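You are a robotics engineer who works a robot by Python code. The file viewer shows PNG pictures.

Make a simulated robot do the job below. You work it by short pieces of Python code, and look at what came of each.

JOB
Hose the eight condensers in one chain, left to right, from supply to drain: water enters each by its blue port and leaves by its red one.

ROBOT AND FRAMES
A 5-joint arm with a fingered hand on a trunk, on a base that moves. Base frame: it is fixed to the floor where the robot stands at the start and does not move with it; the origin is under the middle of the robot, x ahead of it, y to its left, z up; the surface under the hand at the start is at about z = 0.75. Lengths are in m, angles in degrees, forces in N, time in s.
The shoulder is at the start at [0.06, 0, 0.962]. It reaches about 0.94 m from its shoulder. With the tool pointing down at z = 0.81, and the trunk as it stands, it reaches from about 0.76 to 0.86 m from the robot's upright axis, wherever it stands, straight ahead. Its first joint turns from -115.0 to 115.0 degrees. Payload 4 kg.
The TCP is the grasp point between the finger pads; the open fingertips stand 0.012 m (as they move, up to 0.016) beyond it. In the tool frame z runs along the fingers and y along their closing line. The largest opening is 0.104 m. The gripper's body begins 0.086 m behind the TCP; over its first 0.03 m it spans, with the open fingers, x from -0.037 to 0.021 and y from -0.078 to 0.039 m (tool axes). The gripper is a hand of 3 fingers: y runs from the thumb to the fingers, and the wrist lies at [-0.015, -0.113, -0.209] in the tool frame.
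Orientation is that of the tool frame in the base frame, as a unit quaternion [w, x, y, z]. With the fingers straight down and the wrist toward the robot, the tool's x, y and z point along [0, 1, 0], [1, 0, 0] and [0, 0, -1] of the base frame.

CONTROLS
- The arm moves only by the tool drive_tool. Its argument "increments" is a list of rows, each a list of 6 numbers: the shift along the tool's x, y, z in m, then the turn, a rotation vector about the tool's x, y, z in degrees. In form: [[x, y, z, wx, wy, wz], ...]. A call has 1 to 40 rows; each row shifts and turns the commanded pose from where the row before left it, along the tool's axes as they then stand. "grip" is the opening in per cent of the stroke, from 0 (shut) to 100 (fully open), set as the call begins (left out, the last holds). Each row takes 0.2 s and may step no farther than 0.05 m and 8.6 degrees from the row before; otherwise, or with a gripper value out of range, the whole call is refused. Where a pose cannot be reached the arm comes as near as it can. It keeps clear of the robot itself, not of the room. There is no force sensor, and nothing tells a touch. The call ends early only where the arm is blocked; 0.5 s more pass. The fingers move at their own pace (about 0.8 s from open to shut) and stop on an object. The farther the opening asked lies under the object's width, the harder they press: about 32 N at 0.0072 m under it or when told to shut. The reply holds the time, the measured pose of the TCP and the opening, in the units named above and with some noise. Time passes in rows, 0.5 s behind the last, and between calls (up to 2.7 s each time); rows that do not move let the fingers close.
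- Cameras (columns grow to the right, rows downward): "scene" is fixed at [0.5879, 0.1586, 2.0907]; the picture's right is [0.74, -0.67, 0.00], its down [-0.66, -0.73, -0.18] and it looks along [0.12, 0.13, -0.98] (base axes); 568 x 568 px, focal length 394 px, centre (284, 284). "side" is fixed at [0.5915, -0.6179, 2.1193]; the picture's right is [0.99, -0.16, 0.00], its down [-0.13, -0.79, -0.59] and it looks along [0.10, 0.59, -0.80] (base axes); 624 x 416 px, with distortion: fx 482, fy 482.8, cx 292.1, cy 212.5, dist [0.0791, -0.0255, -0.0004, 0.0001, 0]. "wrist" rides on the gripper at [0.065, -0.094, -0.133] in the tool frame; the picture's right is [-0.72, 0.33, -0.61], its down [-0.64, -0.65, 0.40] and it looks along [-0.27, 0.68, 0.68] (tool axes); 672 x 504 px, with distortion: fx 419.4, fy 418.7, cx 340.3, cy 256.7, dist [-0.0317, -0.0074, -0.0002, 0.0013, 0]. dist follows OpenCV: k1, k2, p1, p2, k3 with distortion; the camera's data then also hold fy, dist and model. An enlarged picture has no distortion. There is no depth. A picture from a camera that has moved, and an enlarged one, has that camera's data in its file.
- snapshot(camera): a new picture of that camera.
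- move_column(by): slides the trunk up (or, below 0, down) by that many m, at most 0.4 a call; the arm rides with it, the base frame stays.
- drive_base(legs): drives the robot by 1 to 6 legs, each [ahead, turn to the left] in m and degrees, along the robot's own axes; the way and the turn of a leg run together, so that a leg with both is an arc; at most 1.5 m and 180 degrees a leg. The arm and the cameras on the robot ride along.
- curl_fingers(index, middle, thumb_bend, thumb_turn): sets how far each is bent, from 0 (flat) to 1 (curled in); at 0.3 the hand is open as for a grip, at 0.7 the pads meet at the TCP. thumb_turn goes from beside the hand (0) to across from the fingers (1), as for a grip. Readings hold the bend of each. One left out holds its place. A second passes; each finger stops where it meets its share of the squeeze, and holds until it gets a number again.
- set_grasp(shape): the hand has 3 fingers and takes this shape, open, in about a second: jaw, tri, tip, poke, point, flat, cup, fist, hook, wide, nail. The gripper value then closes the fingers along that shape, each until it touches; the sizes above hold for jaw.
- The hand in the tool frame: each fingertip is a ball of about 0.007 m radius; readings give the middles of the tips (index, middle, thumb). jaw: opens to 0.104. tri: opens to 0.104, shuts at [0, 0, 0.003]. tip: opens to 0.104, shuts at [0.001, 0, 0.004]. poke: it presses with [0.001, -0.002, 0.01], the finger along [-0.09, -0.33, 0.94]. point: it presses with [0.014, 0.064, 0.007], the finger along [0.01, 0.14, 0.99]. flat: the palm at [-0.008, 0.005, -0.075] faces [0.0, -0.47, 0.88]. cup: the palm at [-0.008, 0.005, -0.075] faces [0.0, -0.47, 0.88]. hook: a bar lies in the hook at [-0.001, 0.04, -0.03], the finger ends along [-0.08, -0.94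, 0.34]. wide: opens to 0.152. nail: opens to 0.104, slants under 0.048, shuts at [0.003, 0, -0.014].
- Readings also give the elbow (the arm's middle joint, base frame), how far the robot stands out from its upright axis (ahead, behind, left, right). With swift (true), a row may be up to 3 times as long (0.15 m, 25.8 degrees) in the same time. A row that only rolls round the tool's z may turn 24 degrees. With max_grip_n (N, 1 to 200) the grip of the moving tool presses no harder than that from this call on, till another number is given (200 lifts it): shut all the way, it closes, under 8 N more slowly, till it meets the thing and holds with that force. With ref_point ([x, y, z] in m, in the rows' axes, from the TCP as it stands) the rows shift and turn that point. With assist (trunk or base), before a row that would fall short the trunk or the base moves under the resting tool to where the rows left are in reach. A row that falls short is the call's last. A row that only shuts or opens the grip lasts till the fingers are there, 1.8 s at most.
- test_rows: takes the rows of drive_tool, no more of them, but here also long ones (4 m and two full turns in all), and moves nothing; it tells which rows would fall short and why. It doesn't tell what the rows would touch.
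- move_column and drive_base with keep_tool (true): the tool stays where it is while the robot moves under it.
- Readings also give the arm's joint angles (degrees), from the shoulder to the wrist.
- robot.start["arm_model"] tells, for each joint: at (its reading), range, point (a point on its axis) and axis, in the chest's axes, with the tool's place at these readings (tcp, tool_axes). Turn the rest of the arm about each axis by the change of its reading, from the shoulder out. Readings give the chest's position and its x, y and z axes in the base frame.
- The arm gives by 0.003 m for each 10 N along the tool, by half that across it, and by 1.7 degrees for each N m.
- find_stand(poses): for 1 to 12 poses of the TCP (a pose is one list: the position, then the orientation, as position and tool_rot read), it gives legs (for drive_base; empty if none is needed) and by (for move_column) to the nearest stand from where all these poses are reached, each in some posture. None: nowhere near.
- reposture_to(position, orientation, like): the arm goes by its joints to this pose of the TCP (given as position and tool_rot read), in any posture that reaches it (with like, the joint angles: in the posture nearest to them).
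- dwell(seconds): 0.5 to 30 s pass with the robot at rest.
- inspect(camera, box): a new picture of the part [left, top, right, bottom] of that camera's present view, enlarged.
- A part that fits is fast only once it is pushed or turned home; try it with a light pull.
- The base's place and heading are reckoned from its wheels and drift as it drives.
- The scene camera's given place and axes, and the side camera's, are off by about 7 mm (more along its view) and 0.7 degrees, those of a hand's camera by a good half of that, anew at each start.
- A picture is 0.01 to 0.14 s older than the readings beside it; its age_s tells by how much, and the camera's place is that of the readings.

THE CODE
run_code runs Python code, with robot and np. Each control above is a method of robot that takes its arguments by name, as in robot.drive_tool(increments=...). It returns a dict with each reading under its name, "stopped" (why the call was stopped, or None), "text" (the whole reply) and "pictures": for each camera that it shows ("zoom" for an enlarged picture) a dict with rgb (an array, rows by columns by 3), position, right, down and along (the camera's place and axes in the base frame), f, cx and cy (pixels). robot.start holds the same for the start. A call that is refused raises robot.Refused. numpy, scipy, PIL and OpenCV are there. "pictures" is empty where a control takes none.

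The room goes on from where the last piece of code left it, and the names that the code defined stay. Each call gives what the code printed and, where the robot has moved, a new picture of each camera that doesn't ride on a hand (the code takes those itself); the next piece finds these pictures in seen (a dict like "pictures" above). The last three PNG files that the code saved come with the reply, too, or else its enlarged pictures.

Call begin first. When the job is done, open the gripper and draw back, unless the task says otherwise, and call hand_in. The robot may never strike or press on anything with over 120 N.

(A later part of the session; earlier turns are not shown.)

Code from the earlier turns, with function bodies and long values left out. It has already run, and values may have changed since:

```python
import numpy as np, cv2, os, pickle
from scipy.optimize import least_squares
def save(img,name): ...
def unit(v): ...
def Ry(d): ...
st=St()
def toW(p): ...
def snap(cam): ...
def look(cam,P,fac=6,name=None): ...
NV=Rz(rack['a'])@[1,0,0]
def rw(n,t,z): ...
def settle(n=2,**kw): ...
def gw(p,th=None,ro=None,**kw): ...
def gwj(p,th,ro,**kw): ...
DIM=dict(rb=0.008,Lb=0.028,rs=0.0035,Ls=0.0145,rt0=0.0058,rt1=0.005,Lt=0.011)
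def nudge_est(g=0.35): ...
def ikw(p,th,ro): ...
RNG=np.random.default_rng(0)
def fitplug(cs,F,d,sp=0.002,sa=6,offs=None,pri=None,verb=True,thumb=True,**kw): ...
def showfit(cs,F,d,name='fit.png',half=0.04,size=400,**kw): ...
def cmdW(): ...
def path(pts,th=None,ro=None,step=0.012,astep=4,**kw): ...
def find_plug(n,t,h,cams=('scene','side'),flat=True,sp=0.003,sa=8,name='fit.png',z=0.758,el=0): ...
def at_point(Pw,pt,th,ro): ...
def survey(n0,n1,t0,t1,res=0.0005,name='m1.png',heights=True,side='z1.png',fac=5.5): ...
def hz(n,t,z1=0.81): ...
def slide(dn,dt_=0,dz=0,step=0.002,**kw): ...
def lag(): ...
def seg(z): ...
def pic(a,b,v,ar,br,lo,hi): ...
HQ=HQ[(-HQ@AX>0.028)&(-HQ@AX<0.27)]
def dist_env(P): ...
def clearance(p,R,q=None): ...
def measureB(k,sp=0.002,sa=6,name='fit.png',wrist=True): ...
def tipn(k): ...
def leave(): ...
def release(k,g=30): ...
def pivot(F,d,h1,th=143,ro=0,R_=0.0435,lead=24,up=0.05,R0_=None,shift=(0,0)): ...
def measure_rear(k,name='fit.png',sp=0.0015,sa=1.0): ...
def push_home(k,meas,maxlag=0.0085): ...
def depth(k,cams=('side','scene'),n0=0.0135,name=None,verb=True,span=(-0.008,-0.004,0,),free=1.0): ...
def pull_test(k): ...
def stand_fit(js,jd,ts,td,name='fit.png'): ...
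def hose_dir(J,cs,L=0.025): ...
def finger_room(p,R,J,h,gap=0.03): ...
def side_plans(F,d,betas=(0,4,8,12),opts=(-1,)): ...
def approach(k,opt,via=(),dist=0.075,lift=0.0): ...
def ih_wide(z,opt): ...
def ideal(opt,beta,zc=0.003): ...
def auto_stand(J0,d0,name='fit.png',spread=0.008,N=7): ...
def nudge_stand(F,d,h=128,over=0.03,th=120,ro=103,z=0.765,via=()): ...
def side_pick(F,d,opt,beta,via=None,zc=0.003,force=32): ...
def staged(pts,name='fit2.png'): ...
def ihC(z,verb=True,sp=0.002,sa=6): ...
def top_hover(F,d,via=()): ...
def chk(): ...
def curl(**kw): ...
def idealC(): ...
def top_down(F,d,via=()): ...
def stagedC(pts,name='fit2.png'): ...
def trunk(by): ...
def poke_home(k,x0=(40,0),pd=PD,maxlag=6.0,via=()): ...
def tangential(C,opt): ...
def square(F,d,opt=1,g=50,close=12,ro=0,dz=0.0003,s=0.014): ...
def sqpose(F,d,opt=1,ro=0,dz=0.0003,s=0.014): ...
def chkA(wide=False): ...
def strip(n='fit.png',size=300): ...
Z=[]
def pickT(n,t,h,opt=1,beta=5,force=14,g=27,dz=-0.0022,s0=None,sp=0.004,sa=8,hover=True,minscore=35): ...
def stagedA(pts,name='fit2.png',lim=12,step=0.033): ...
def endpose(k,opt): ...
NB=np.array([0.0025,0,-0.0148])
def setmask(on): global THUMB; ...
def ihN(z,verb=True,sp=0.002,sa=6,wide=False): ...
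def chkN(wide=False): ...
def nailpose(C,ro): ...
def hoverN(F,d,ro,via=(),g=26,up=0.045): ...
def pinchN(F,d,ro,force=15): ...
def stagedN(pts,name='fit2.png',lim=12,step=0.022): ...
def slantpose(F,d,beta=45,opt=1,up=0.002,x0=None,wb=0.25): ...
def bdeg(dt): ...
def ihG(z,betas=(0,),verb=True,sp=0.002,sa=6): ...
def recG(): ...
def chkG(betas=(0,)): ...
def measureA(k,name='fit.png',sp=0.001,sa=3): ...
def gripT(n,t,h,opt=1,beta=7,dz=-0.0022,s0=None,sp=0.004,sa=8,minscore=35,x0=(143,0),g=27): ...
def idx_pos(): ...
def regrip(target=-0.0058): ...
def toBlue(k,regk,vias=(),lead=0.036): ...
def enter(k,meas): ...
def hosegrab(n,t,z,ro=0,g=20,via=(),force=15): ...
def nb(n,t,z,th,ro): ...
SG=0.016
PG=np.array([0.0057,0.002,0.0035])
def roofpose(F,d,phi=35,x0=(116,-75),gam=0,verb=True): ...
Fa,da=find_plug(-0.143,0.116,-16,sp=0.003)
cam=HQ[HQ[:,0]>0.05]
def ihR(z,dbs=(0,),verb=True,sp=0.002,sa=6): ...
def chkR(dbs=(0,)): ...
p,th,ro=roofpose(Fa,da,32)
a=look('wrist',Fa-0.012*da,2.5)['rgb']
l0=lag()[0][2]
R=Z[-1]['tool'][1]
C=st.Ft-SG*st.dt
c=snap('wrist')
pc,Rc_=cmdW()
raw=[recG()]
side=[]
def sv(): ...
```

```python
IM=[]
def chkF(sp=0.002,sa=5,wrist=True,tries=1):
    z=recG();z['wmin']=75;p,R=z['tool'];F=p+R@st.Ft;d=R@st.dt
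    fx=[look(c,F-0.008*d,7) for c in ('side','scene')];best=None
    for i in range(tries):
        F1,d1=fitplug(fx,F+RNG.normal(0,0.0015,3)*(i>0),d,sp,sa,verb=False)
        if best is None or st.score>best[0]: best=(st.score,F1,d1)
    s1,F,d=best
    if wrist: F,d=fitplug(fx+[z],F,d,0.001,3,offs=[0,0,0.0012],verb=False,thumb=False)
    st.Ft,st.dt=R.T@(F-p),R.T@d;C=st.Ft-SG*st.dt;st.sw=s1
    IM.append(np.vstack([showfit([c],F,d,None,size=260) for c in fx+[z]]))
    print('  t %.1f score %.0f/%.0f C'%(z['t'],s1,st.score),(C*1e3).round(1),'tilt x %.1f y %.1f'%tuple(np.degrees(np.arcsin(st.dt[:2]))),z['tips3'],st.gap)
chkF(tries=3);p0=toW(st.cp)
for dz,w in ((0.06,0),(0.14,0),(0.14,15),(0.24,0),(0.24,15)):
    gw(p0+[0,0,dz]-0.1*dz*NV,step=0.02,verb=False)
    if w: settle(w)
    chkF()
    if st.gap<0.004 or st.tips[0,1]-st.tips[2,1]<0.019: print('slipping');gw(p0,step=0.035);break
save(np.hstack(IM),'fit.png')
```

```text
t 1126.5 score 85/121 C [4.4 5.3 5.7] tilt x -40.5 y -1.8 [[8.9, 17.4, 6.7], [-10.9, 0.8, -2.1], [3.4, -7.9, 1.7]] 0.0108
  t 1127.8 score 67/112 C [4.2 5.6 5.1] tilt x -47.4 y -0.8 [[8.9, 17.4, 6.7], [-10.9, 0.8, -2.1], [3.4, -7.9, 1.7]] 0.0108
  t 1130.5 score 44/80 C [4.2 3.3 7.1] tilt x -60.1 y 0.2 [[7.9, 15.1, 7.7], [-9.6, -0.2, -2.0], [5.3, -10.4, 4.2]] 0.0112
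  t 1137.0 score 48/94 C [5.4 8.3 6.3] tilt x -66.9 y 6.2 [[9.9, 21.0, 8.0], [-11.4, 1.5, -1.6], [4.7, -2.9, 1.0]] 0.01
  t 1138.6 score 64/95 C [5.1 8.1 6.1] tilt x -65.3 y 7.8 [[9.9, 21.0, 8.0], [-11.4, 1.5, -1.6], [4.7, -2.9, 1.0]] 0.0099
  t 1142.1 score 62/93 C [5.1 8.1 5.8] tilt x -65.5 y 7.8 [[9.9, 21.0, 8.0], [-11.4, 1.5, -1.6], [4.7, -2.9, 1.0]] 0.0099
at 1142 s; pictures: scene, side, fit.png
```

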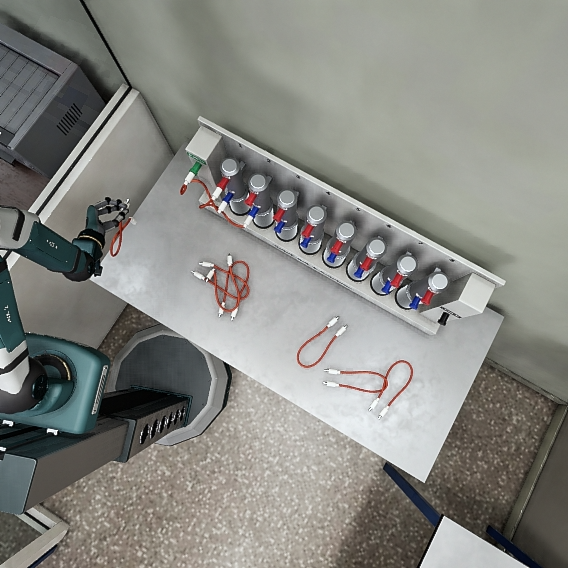

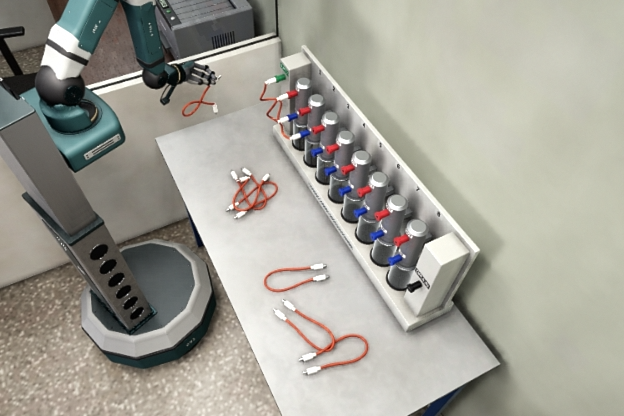

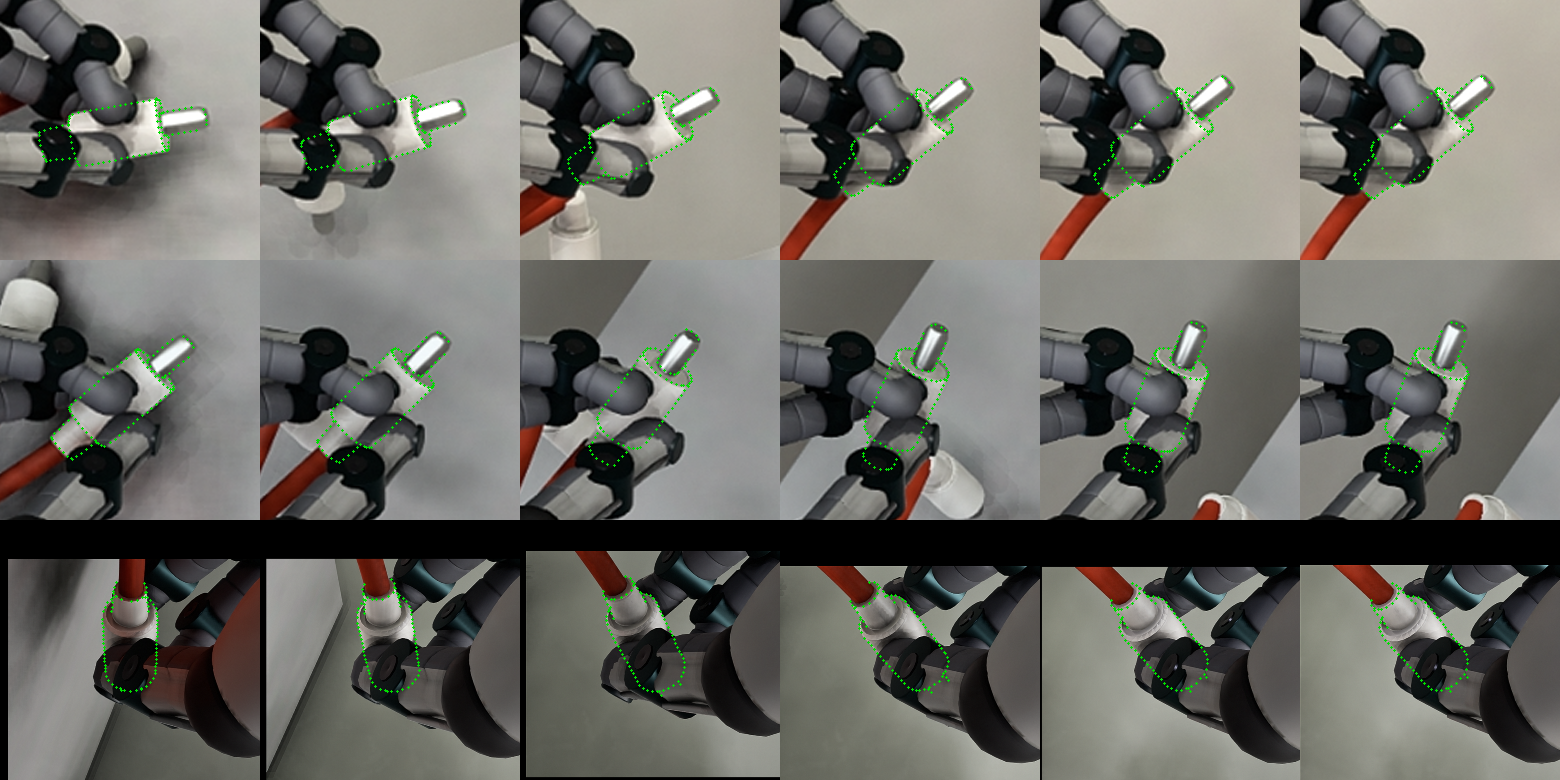

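```python
IM.clear()
for v in [(rw(-0.15,0.08,1.02),95,-40),(rw(-0.15,0.06,1.02),90,25),(rw(-0.15,0.05,1.0),92,80),None,None]:
    if v is None: settle(8)
    else: R_,q_,ok=ikw(*v);print(q_.round(),ok);path([v],step=0.02,astep=8)
    chkF(sp=0.003,sa=12,tries=2)
    if st.gap<0.004 or st.tips[0,1]-st.tips[2,1]<0.019: print('lost');break
save(np.hstack(IM),'fit.png');look('side',toW(st.cp)-[0,0,0.06],4,'z1.png')
```

```text
[  4.  58.   0. 135.   0. -98. -40.] True
  t 1143.8 score 72/109 C [5.3 8.9 6.9] tilt x -68.1 y 15.0 [[9.5, 18.3, 7.8], [-11.4, 1.5, -1.6], [2.9, -3.2, 0.6]] 0.0093
[  11.   64.    0.  133.    0. -107.   25.] True
  t 1149.2 score 7/9 C [ 4.3 12.6  3.3] tilt x -57.3 y 9.7 [[8.0, 6.5, 5.4], [-9.6, 1.6, -1.3], [3.4, -6.3, 3.1]] 0.0
lost
at 1149 s; pictures: scene, side, fit.png, z1.png
```

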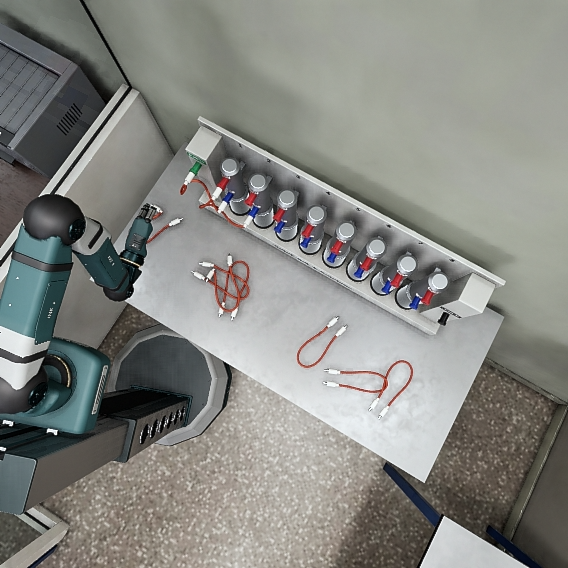

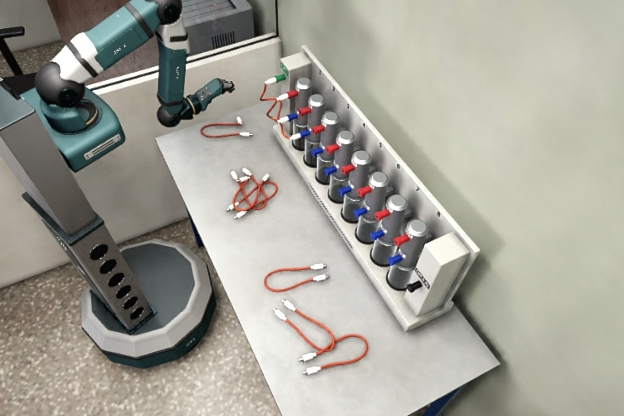

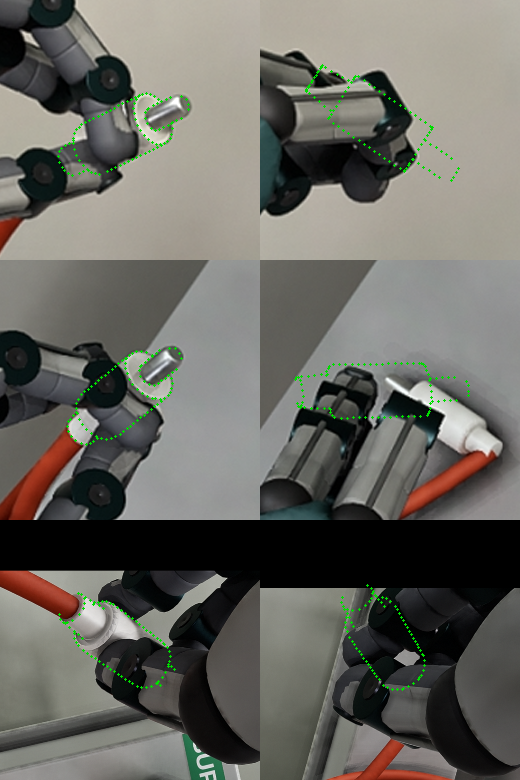

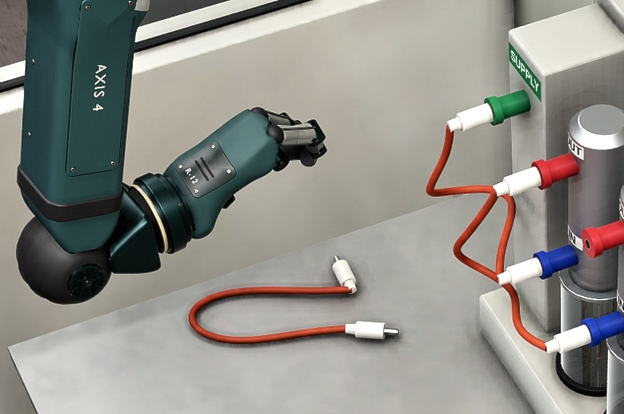

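```python
setmask(True);settle(1,grip=30);gwj(rw(-0.2,0.2,1.08),150,0,verb=False)
survey(-0.36,-0.03,-0.30,0.24,res=0.0005,side=None)
print(DIM)
Fa,da=find_plug(-0.107,-0.143,35,flat=False,z=0.760,el=-10,sp=0.003)
look('side',rw(-0.14,-0.15,0.76),10,'z1.png')
```

```text
{'rb': 0.008, 'Lb': 0.028, 'rs': 0.0035, 'Ls': 0.014, 'rt0': 0.00525, 'rt1': 0.00455, 'Lt': 0.0095}
  scene score 90 off 0.2 mm depth 8.2 mm, in-view angle 0.2
  side score 87 off 0.1 mm depth -0.8 mm, in-view angle -0.2
plug [-0.1108 -0.1445  0.7577] (np.float64(38.0), np.float64(-20.5))
at 1153 s; pictures: scene, side, m1.png, fit.png, z1.png
```

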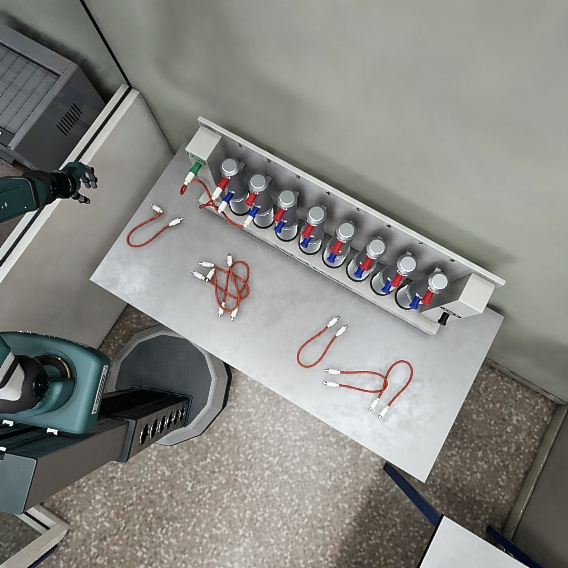

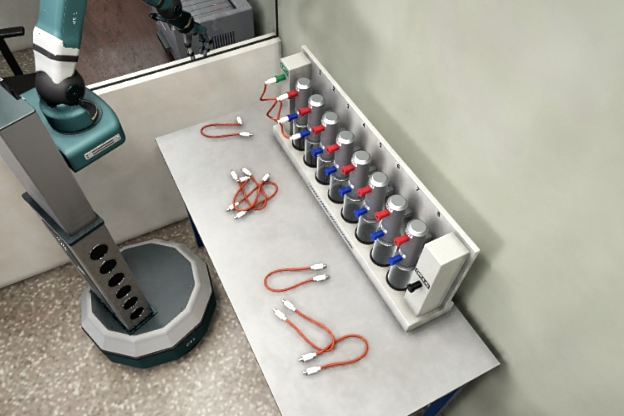

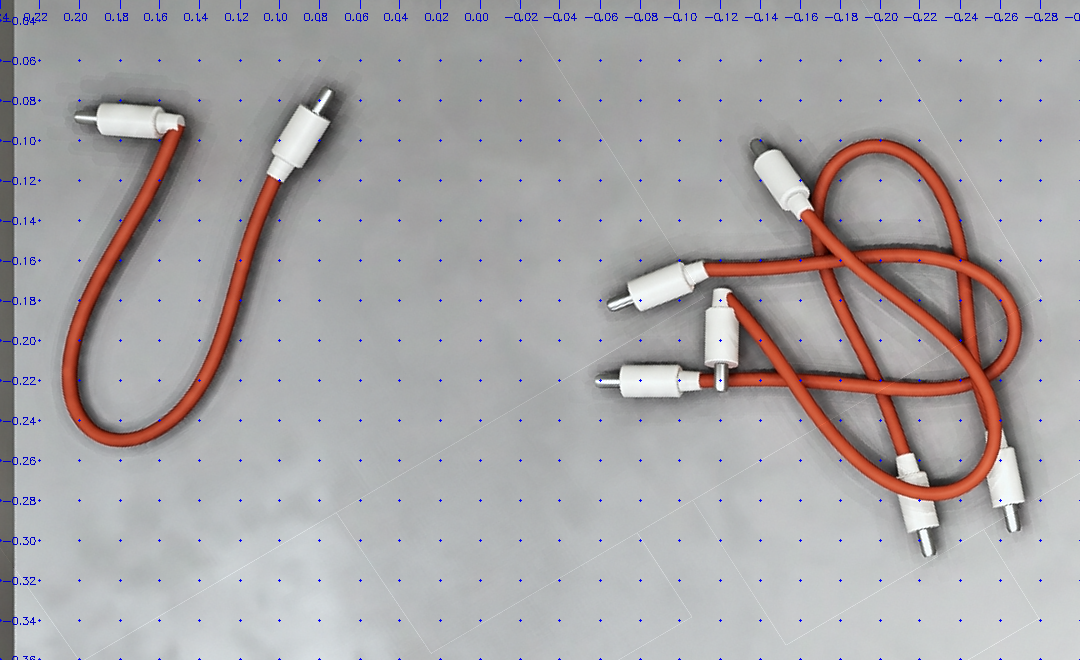

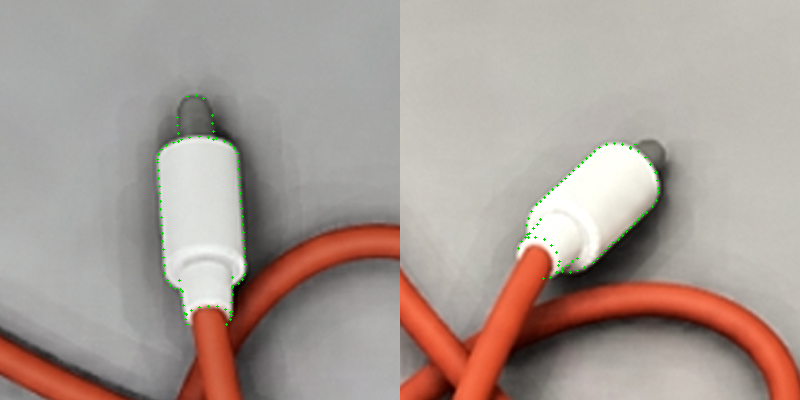

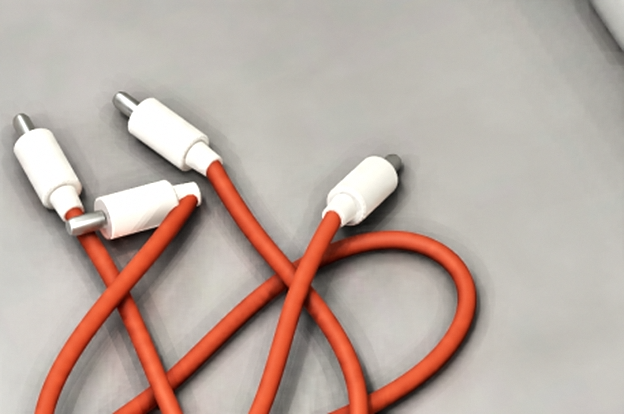

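```python
hosegrab(-0.2435,0.1935,0.754,0,via=[(rw(-0.24,0.19,0.92),146,0)])
if st.tips[0,1]-st.tips[2,1]>0.0145:
    path([nb(-0.30,0.15,0.778,143,0),nb(-0.34,0.06,0.778,143,0),nb(-0.35,-0.12,0.778,143,0)],step=0.014);print((st.tips*1e3).round(1).tolist())
    path([nb(-0.35,-0.12,0.761,143,0)],step=0.006);settle(3,grip=40);slide(0,0,0.05,step=0.012)
    gw(rw(-0.25,-0.2,0.93),150,0,verb=False)
survey(-0.42,-0.03,-0.20,0.24,res=0.0006,side=None)
```

```text
lag 1.7 [2.1 2.  5.6]
gap 0.0 [[4.1, 2.6, -14.9], [-8.4, -2.5, -50.8], [2.6, -6.0, -15.0]]
at 1163 s; pictures: scene, side, w.png, m1.png
```

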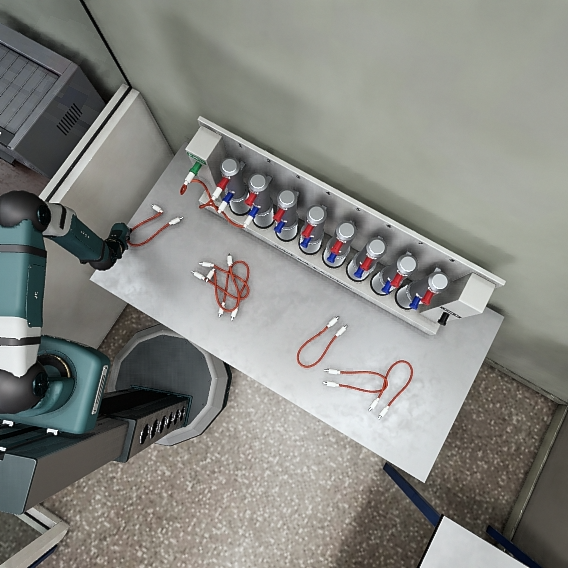

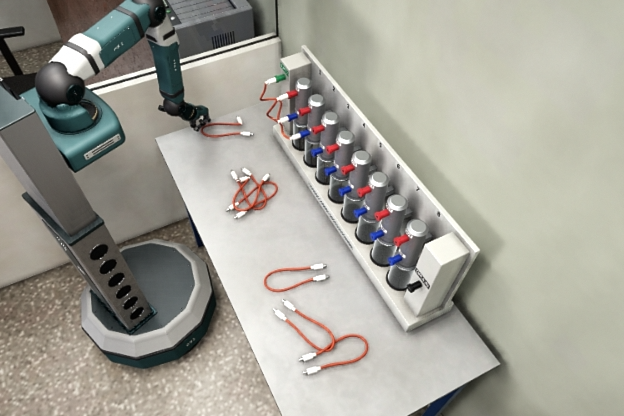

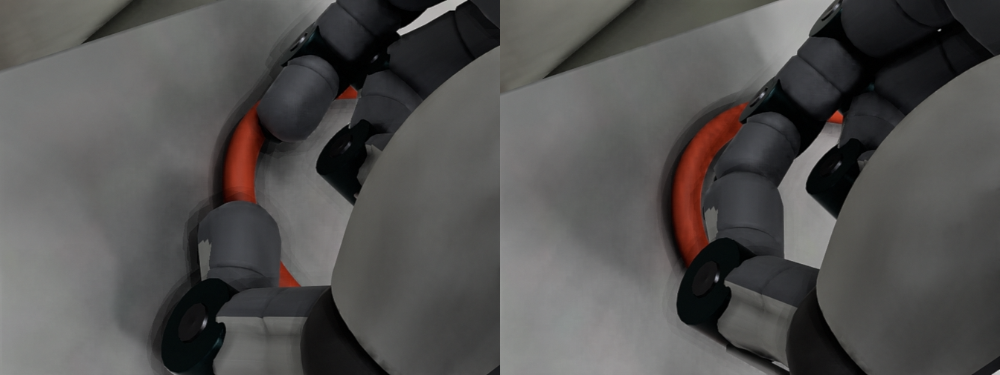

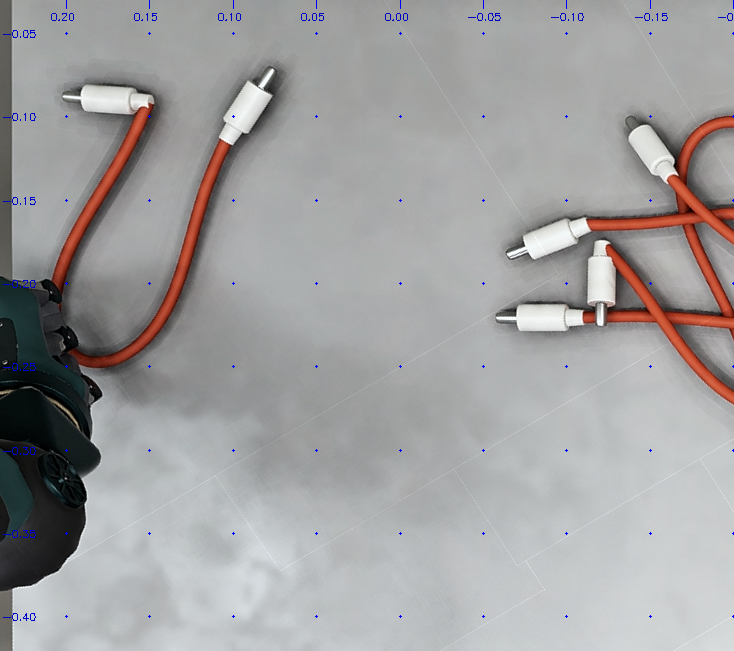

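```python
slide(0,0,0.02,step=0.01)
hosegrab(-0.2405,0.163,0.754,0)
if st.tips[0,1]-st.tips[2,1]>0.0145:
    path([nb(-0.30,0.13,0.778,143,0),nb(-0.34,0.05,0.778,143,0),nb(-0.35,-0.12,0.778,143,0)],step=0.014);print((st.tips*1e3).round(1).tolist())
    path([nb(-0.35,-0.12,0.761,143,0)],step=0.006);settle(3,grip=40);slide(0,0,0.05,step=0.012)
    gw(rw(-0.25,-0.2,0.93),150,0,verb=False)
survey(-0.42,-0.03,-0.20,0.24,res=0.0006,side=None)
```

```text
lag 0.9 [-0.9 -0.3  2.1]
gap 0.0001 [[4.2, 2.9, -13.1], [-8.5, -2.7, -57.8], [3.2, -13.3, -14.5]]
[[4.2, 2.9, -13.1], [-8.5, -2.7, -57.8], [2.4, -13.4, -13.9]]
at 1182 s; pictures: scene, side, w.png, m1.png
```

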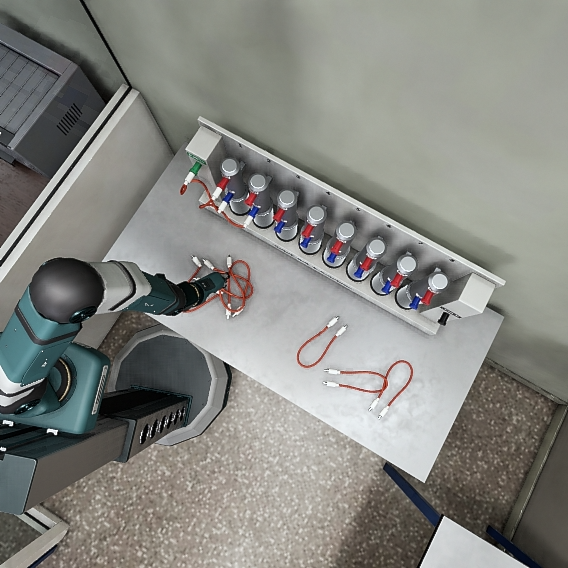

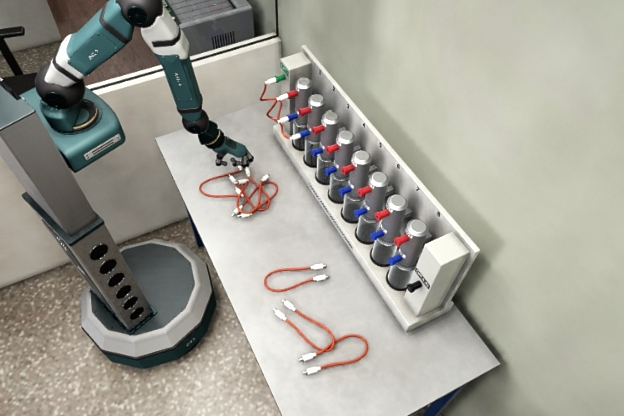

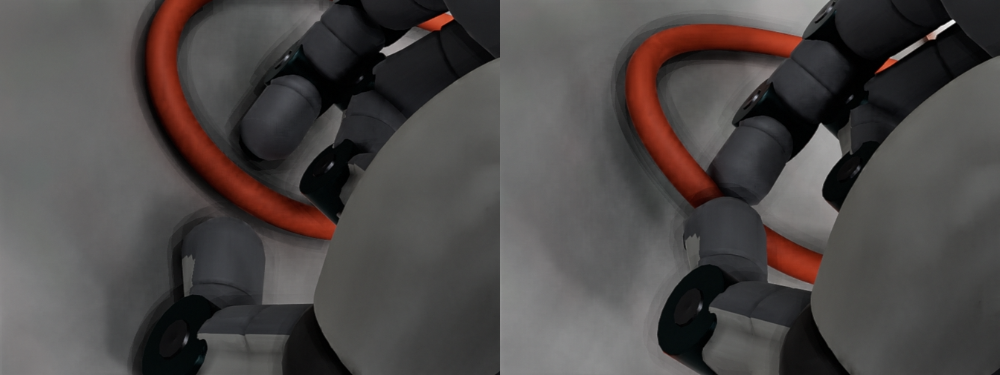

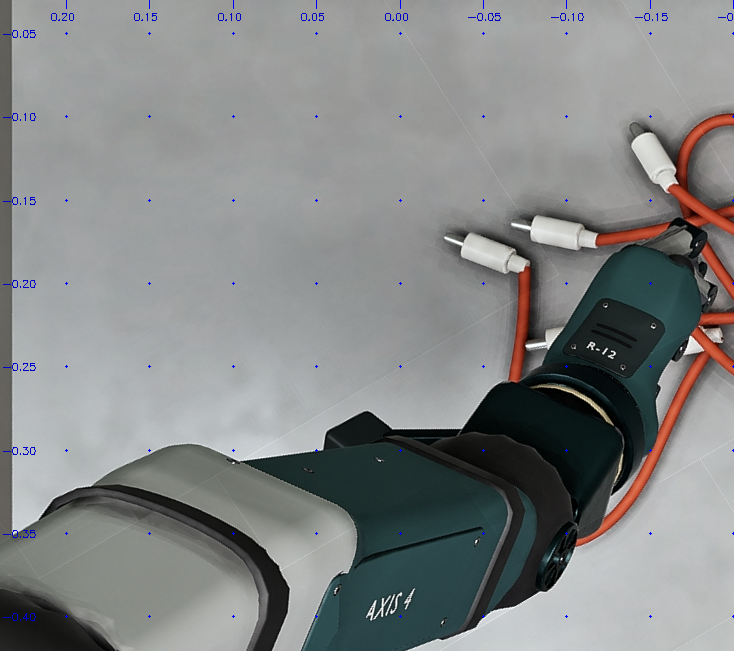

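```python
gw(rw(-0.2,0.2,1.0),155,0,verb=False,step=0.035);survey(-0.42,-0.06,-0.34,0.06,res=0.00045)
```

```text
at 1185 s; pictures: scene, side, m1.png, z1.png
```

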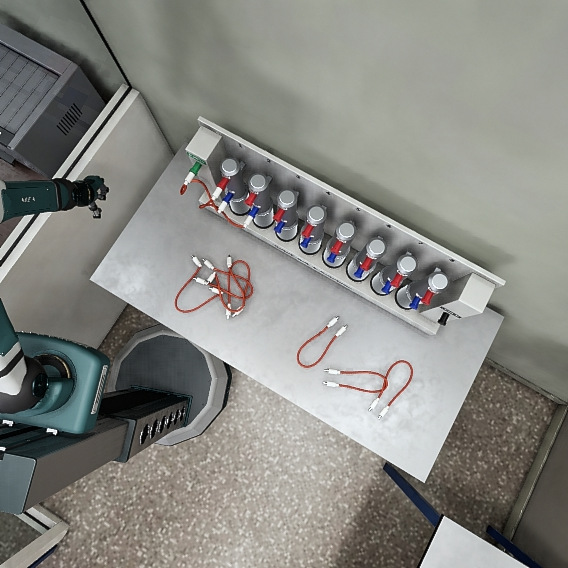

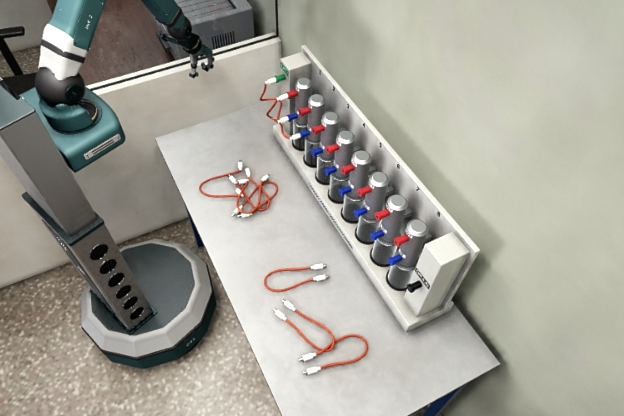

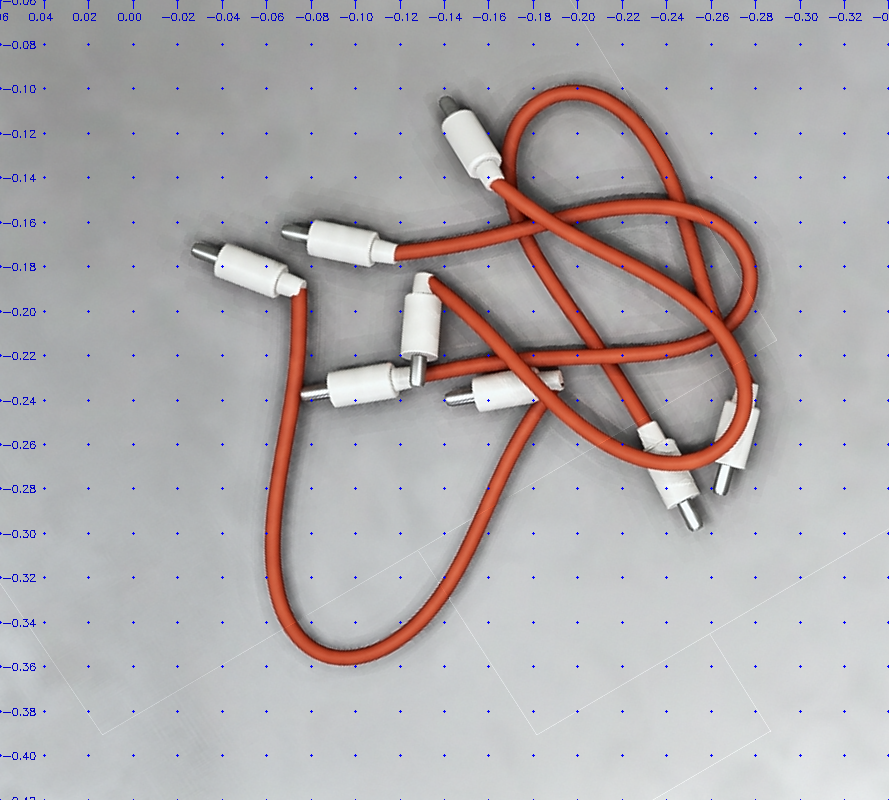

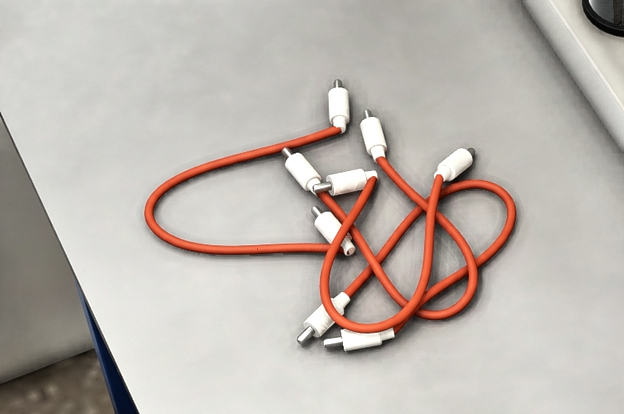

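```python
SN=0.016
Fa,da=find_plug(-0.176,-0.039,68,flat=False,el=-5,sp=0.003)
Fa,da=hoverN(Fa,unit(da*[1,1,0]),15,via=[(rw(-0.2,-0.02,0.92),146,10)]);print(st.scores)
def pinchN(F,d,ro,force=15):
    C=F-SN*d;C[2]=0.7585;p,th,ro=nailpose(C,ro);R=ikw(p,th,ro)[0];print('tool-frame direction',(R.T@d).round(2))
    m0=st.margin;st.margin=-0.005
    try:
        gw(p+[0,0,0.02],th,ro,step=0.012,verb=False);gw(p+[0,0,0.005],step=0.006,verb=False);l0=lag()[0][2]
        if l0>3: raise ValueError('landed on something')
        gw(p+[0,0,0.001-l0*1e-3],step=0.003,verb=False)
        for i in range(3):
            slide(0,0,-0.0012);l=lag()[0][2];print(' %.1f'%(l-l0),end='')
            if l-l0>0.9: break
    finally: st.margin=m0
    Z.clear();pc,Rc_=cmdW();st.dt=Rc_.T@d;st.Ft=NB+SN*st.dt;chkN()
    C=st.Ft-SN*st.dt
    if st.score<30 or abs(C[0]-0.0025)>0.005 or abs(C[2]+0.015)>0.004: strip();raise ValueError('not placed')
    settle(3,grip=0,max_grip_n=7);slide(0,0,0.012,step=0.006);settle(2,grip=0,max_grip_n=force);chkN(True)
pinchN(Fa,da,15)
path([nb(-0.2,0.05,0.772,143,5),nb(-0.215,0.19,0.772,143,10)],step=0.016);chkN(True);strip()
look('side',rw(-0.24,0.05,0.76),3.5,'z1.png')
```

```text
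scene score 85 off 0.2 mm depth 5.9 mm, in-view angle -0.0
  side score 83 off 0.1 mm depth 1.7 mm, in-view angle 0.0
plug [-0.1769 -0.0406  0.7579] (np.float64(69.2), np.float64(1.1))
  wrist score 93 off 0.1 mm depth -1.1 mm, in-view angle -0.0
plug [-0.1765 -0.0418  0.7582] (np.float64(69.1), np.float64(0.2))
[93.04208144162558]
tool-frame direction [0.98 0.08 0.16]
 -0.7 0.5 2.0  t 1193.7 score 104 C [  3.8  -0.5 -15.1] beta 7.6 psi 3.4 gap 0.0269 [[2.3, 20.6, -13.3], [2.7, -21.3, -14.5]]
  t 1196.9 score 92 C [  3.8  -1.6 -14.9] beta 8.6 psi 0.3 gap 0.0102 [[3.9, 11.4, -14.6], [2.4, -15.6, -15.0]]
  t 1200.6 score 90 C [  3.4  -1.6 -14.2] beta 8.8 psi -1.5 gap 0.0088 [[2.9, 11.1, -13.3], [1.4, -13.9, -14.8]]
at 1201 s; pictures: scene, side, fit.png, z1.png
```

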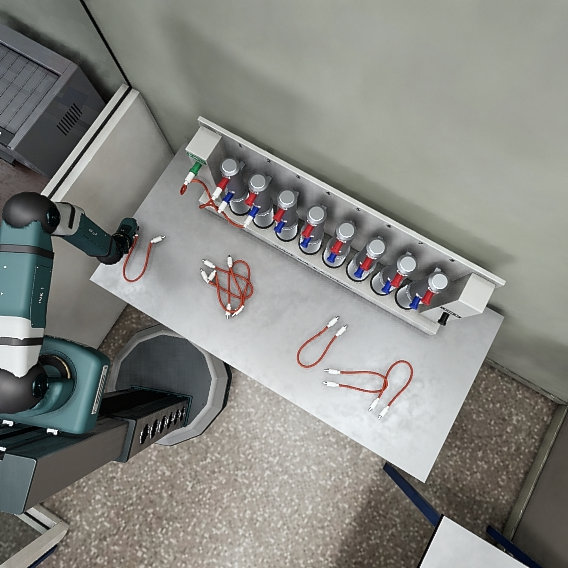

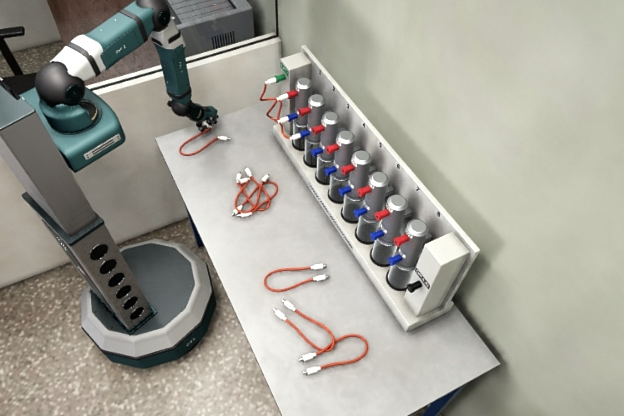

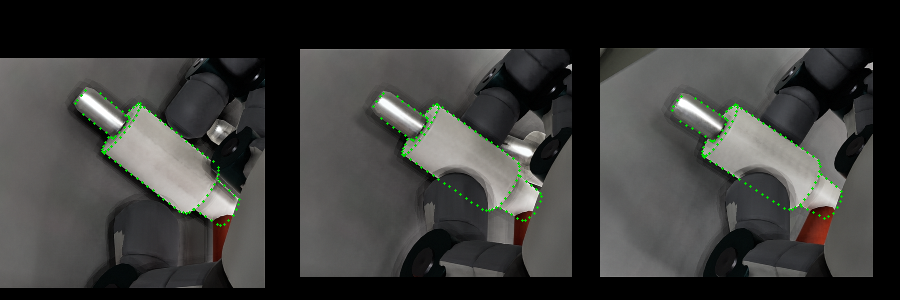

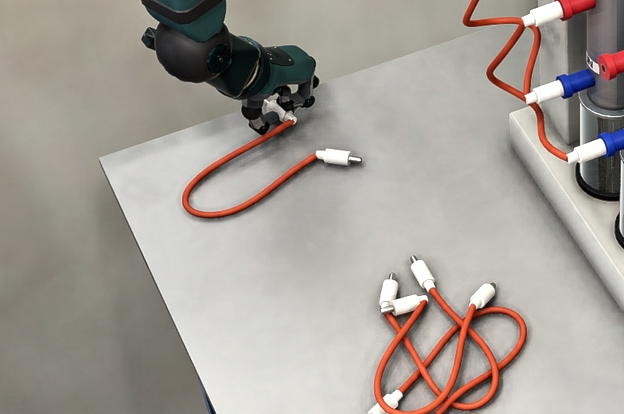

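```python
a=look('scene',rw(-0.28,0.13,0.76),5)['rgb']
path([nb(-0.215,0.15,0.772,143,10)],step=0.01);b=look('scene',rw(-0.28,0.13,0.76),5)['rgb']
path([nb(-0.215,0.15,0.761,143,10)],step=0.005);settle(2,grip=26);slide(0,0,0.05,step=0.012);gw(rw(-0.15,0.24,0.93),150,0,verb=False)
save(np.hstack([a,b]),'z1.png');survey(-0.42,-0.08,-0.02,0.26,side=None)
```

```text
at 1208 s; pictures: scene, side, z1.png, m1.png
```

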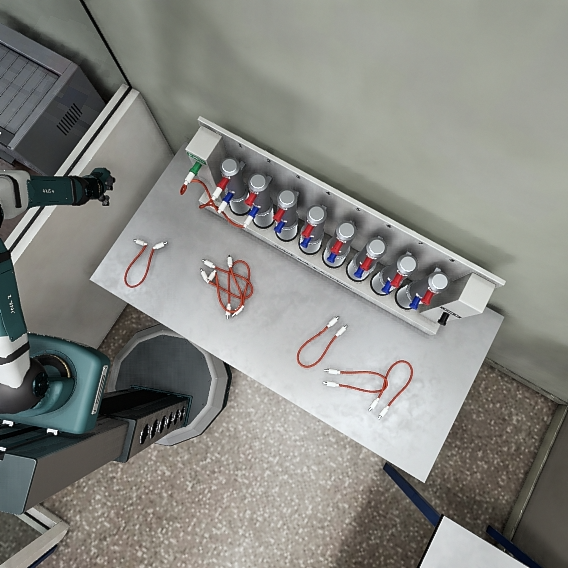

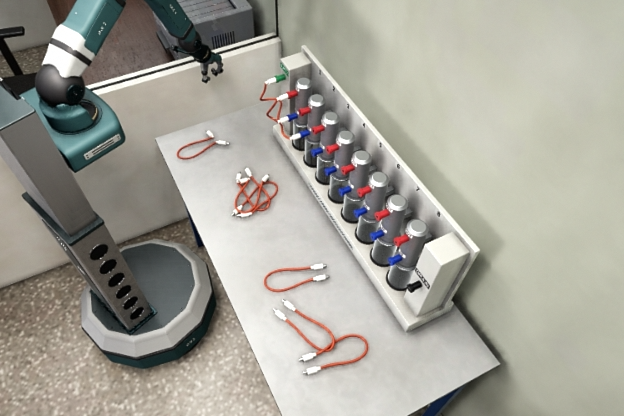

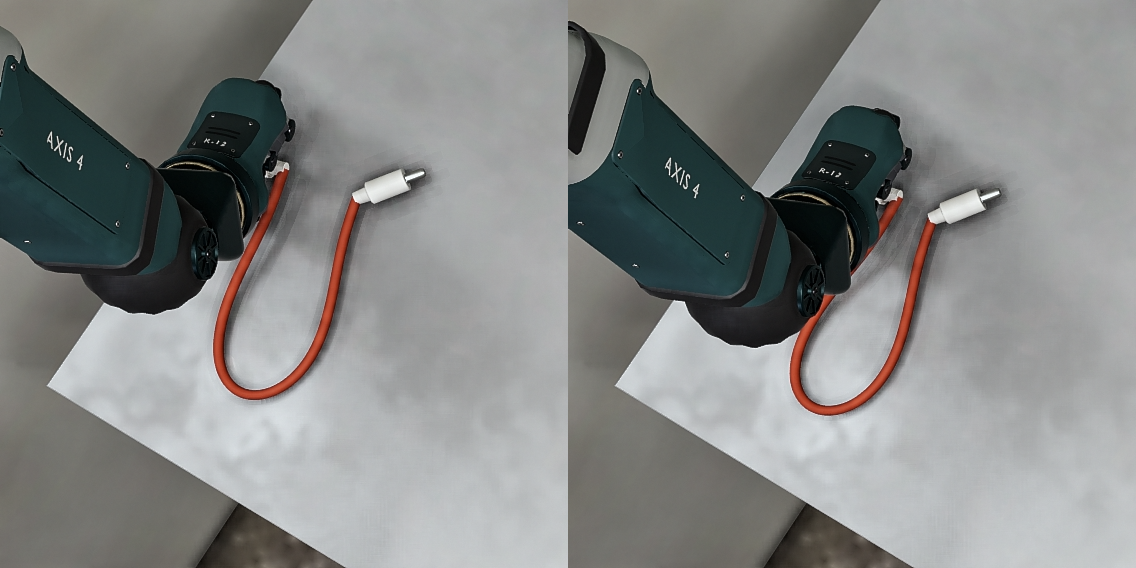

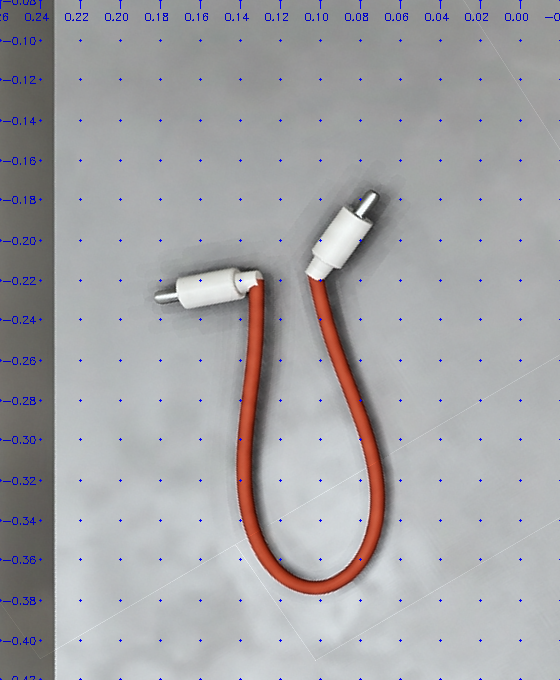

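```python
survey(-0.34,-0.06,-0.34,-0.04,res=0.0004,side='z1.png')
for n,t in ((-0.178,-0.225),(-0.17,-0.205),(-0.19,-0.245)): print(n,t,hz(n,t))
```

```text
-0.178 -0.225 [array([-0.1825, -0.2337,  0.8   ])]
-0.17 -0.205 [array([-0.1722, -0.2094,  0.7765]), array([-0.1744, -0.2136,  0.7965])]
-0.19 -0.245 [array([-0.1945, -0.2538,  0.804 ])]
at 1208 s; pictures: m1.png, z1.png
```

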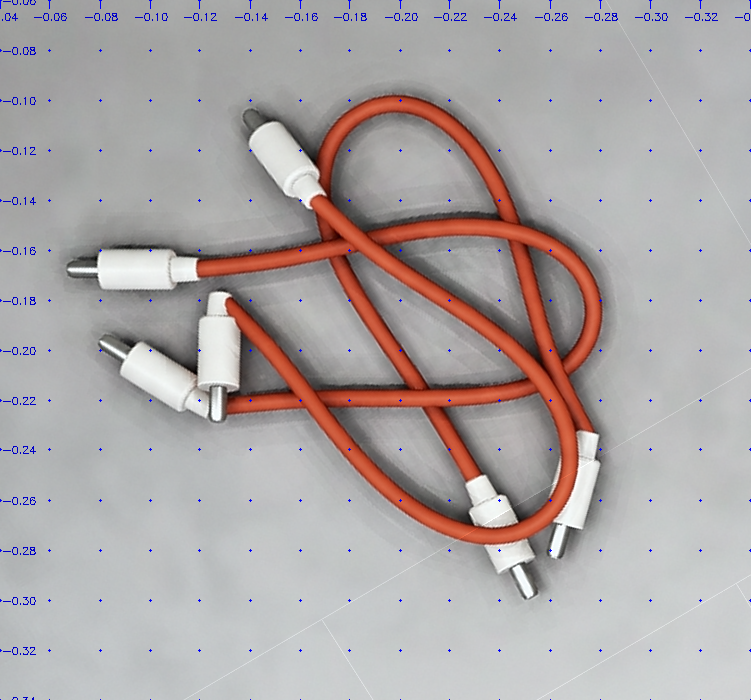

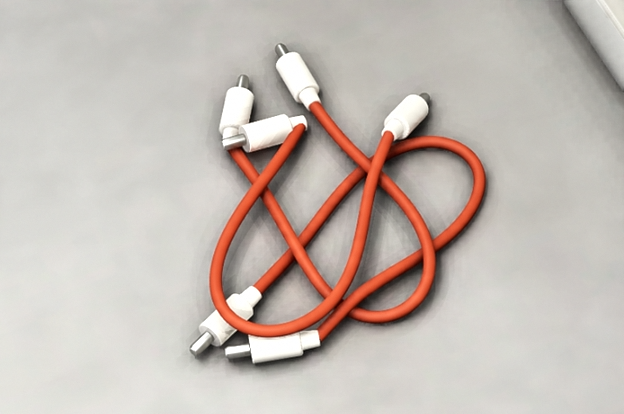

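```python
hosegrab(-0.1815,-0.2215,0.772,8,via=[(rw(-0.2,-0.1,0.93),146,5)])
if st.tips[0,1]-st.tips[2,1]>0.0145:
    path([nb(-0.185,-0.23,0.87,143,5)],step=0.014);print((st.tips*1e3).round(1).tolist())
look('side',rw(-0.2,-0.22,0.8),4.5,'z1.png')
```

```text
lag 0.5 [-0.2 -1.8  0.1]
gap 0.0 [[4.4, 4.3, -13.1], [-8.5, -2.4, -57.8], [1.5, -11.8, -13.9]]
[[4.4, 4.3, -13.1], [-9.2, -1.6, -59.0], [1.5, -11.8, -13.9]]
at 1221 s; pictures: scene, side, w.png, z1.png
```

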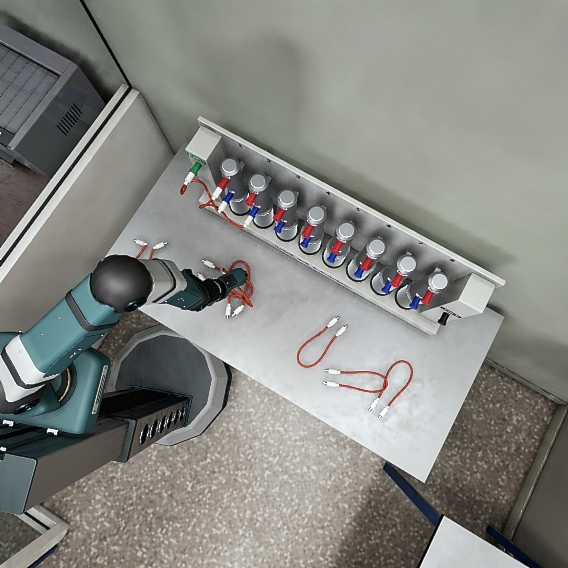

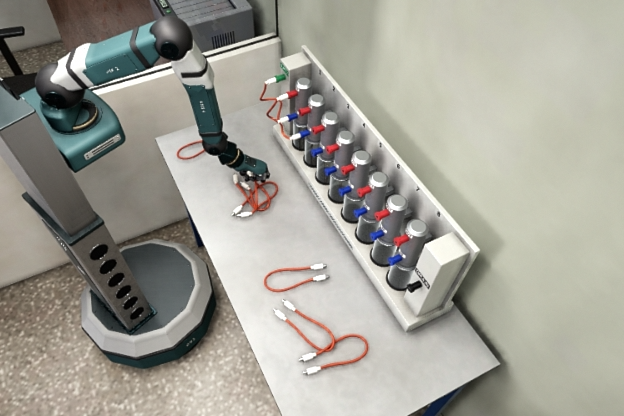

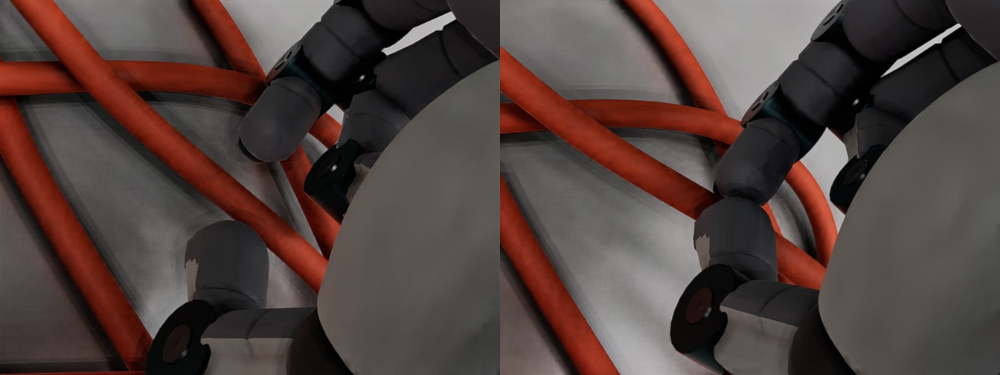

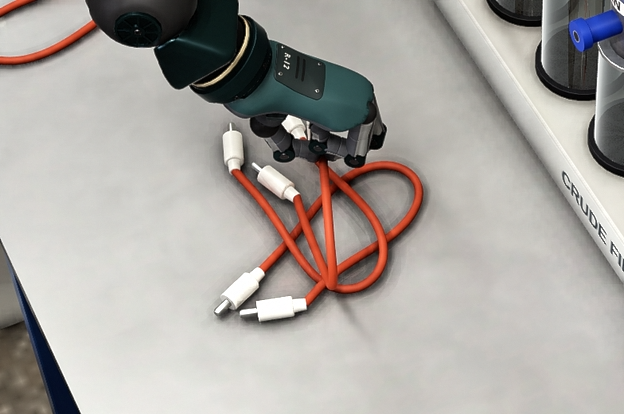

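```python
path([nb(-0.19,-0.26,0.99,143,0),nb(-0.26,-0.44,0.99,143,0)],step=0.02);a=look('side',rw(-0.22,-0.42,0.85),3.5)['rgb']
path([nb(-0.25,-0.43,0.90,143,-5),nb(-0.18,-0.42,0.80,143,-12),nb(-0.175,-0.42,0.764,143,-12)],step=0.012);b=look('side',rw(-0.22,-0.42,0.8),3.5)['rgb']
settle(3,grip=35);slide(0,0,0.05,step=0.012);c=look('side',rw(-0.22,-0.42,0.8),3.5)['rgb']
save(np.hstack([cv2.resize(i,(520,346)) for i in (a,b,c)]),'z1.png')
gw(rw(-0.2,-0.3,0.92),verb=False);gw(rw(-0.2,0.0,0.98),150,0,verb=False);survey(-0.40,-0.04,-0.62,-0.2,side=None)
```

```text
at 1239 s; pictures: scene, side, z1.png, m1.png
```

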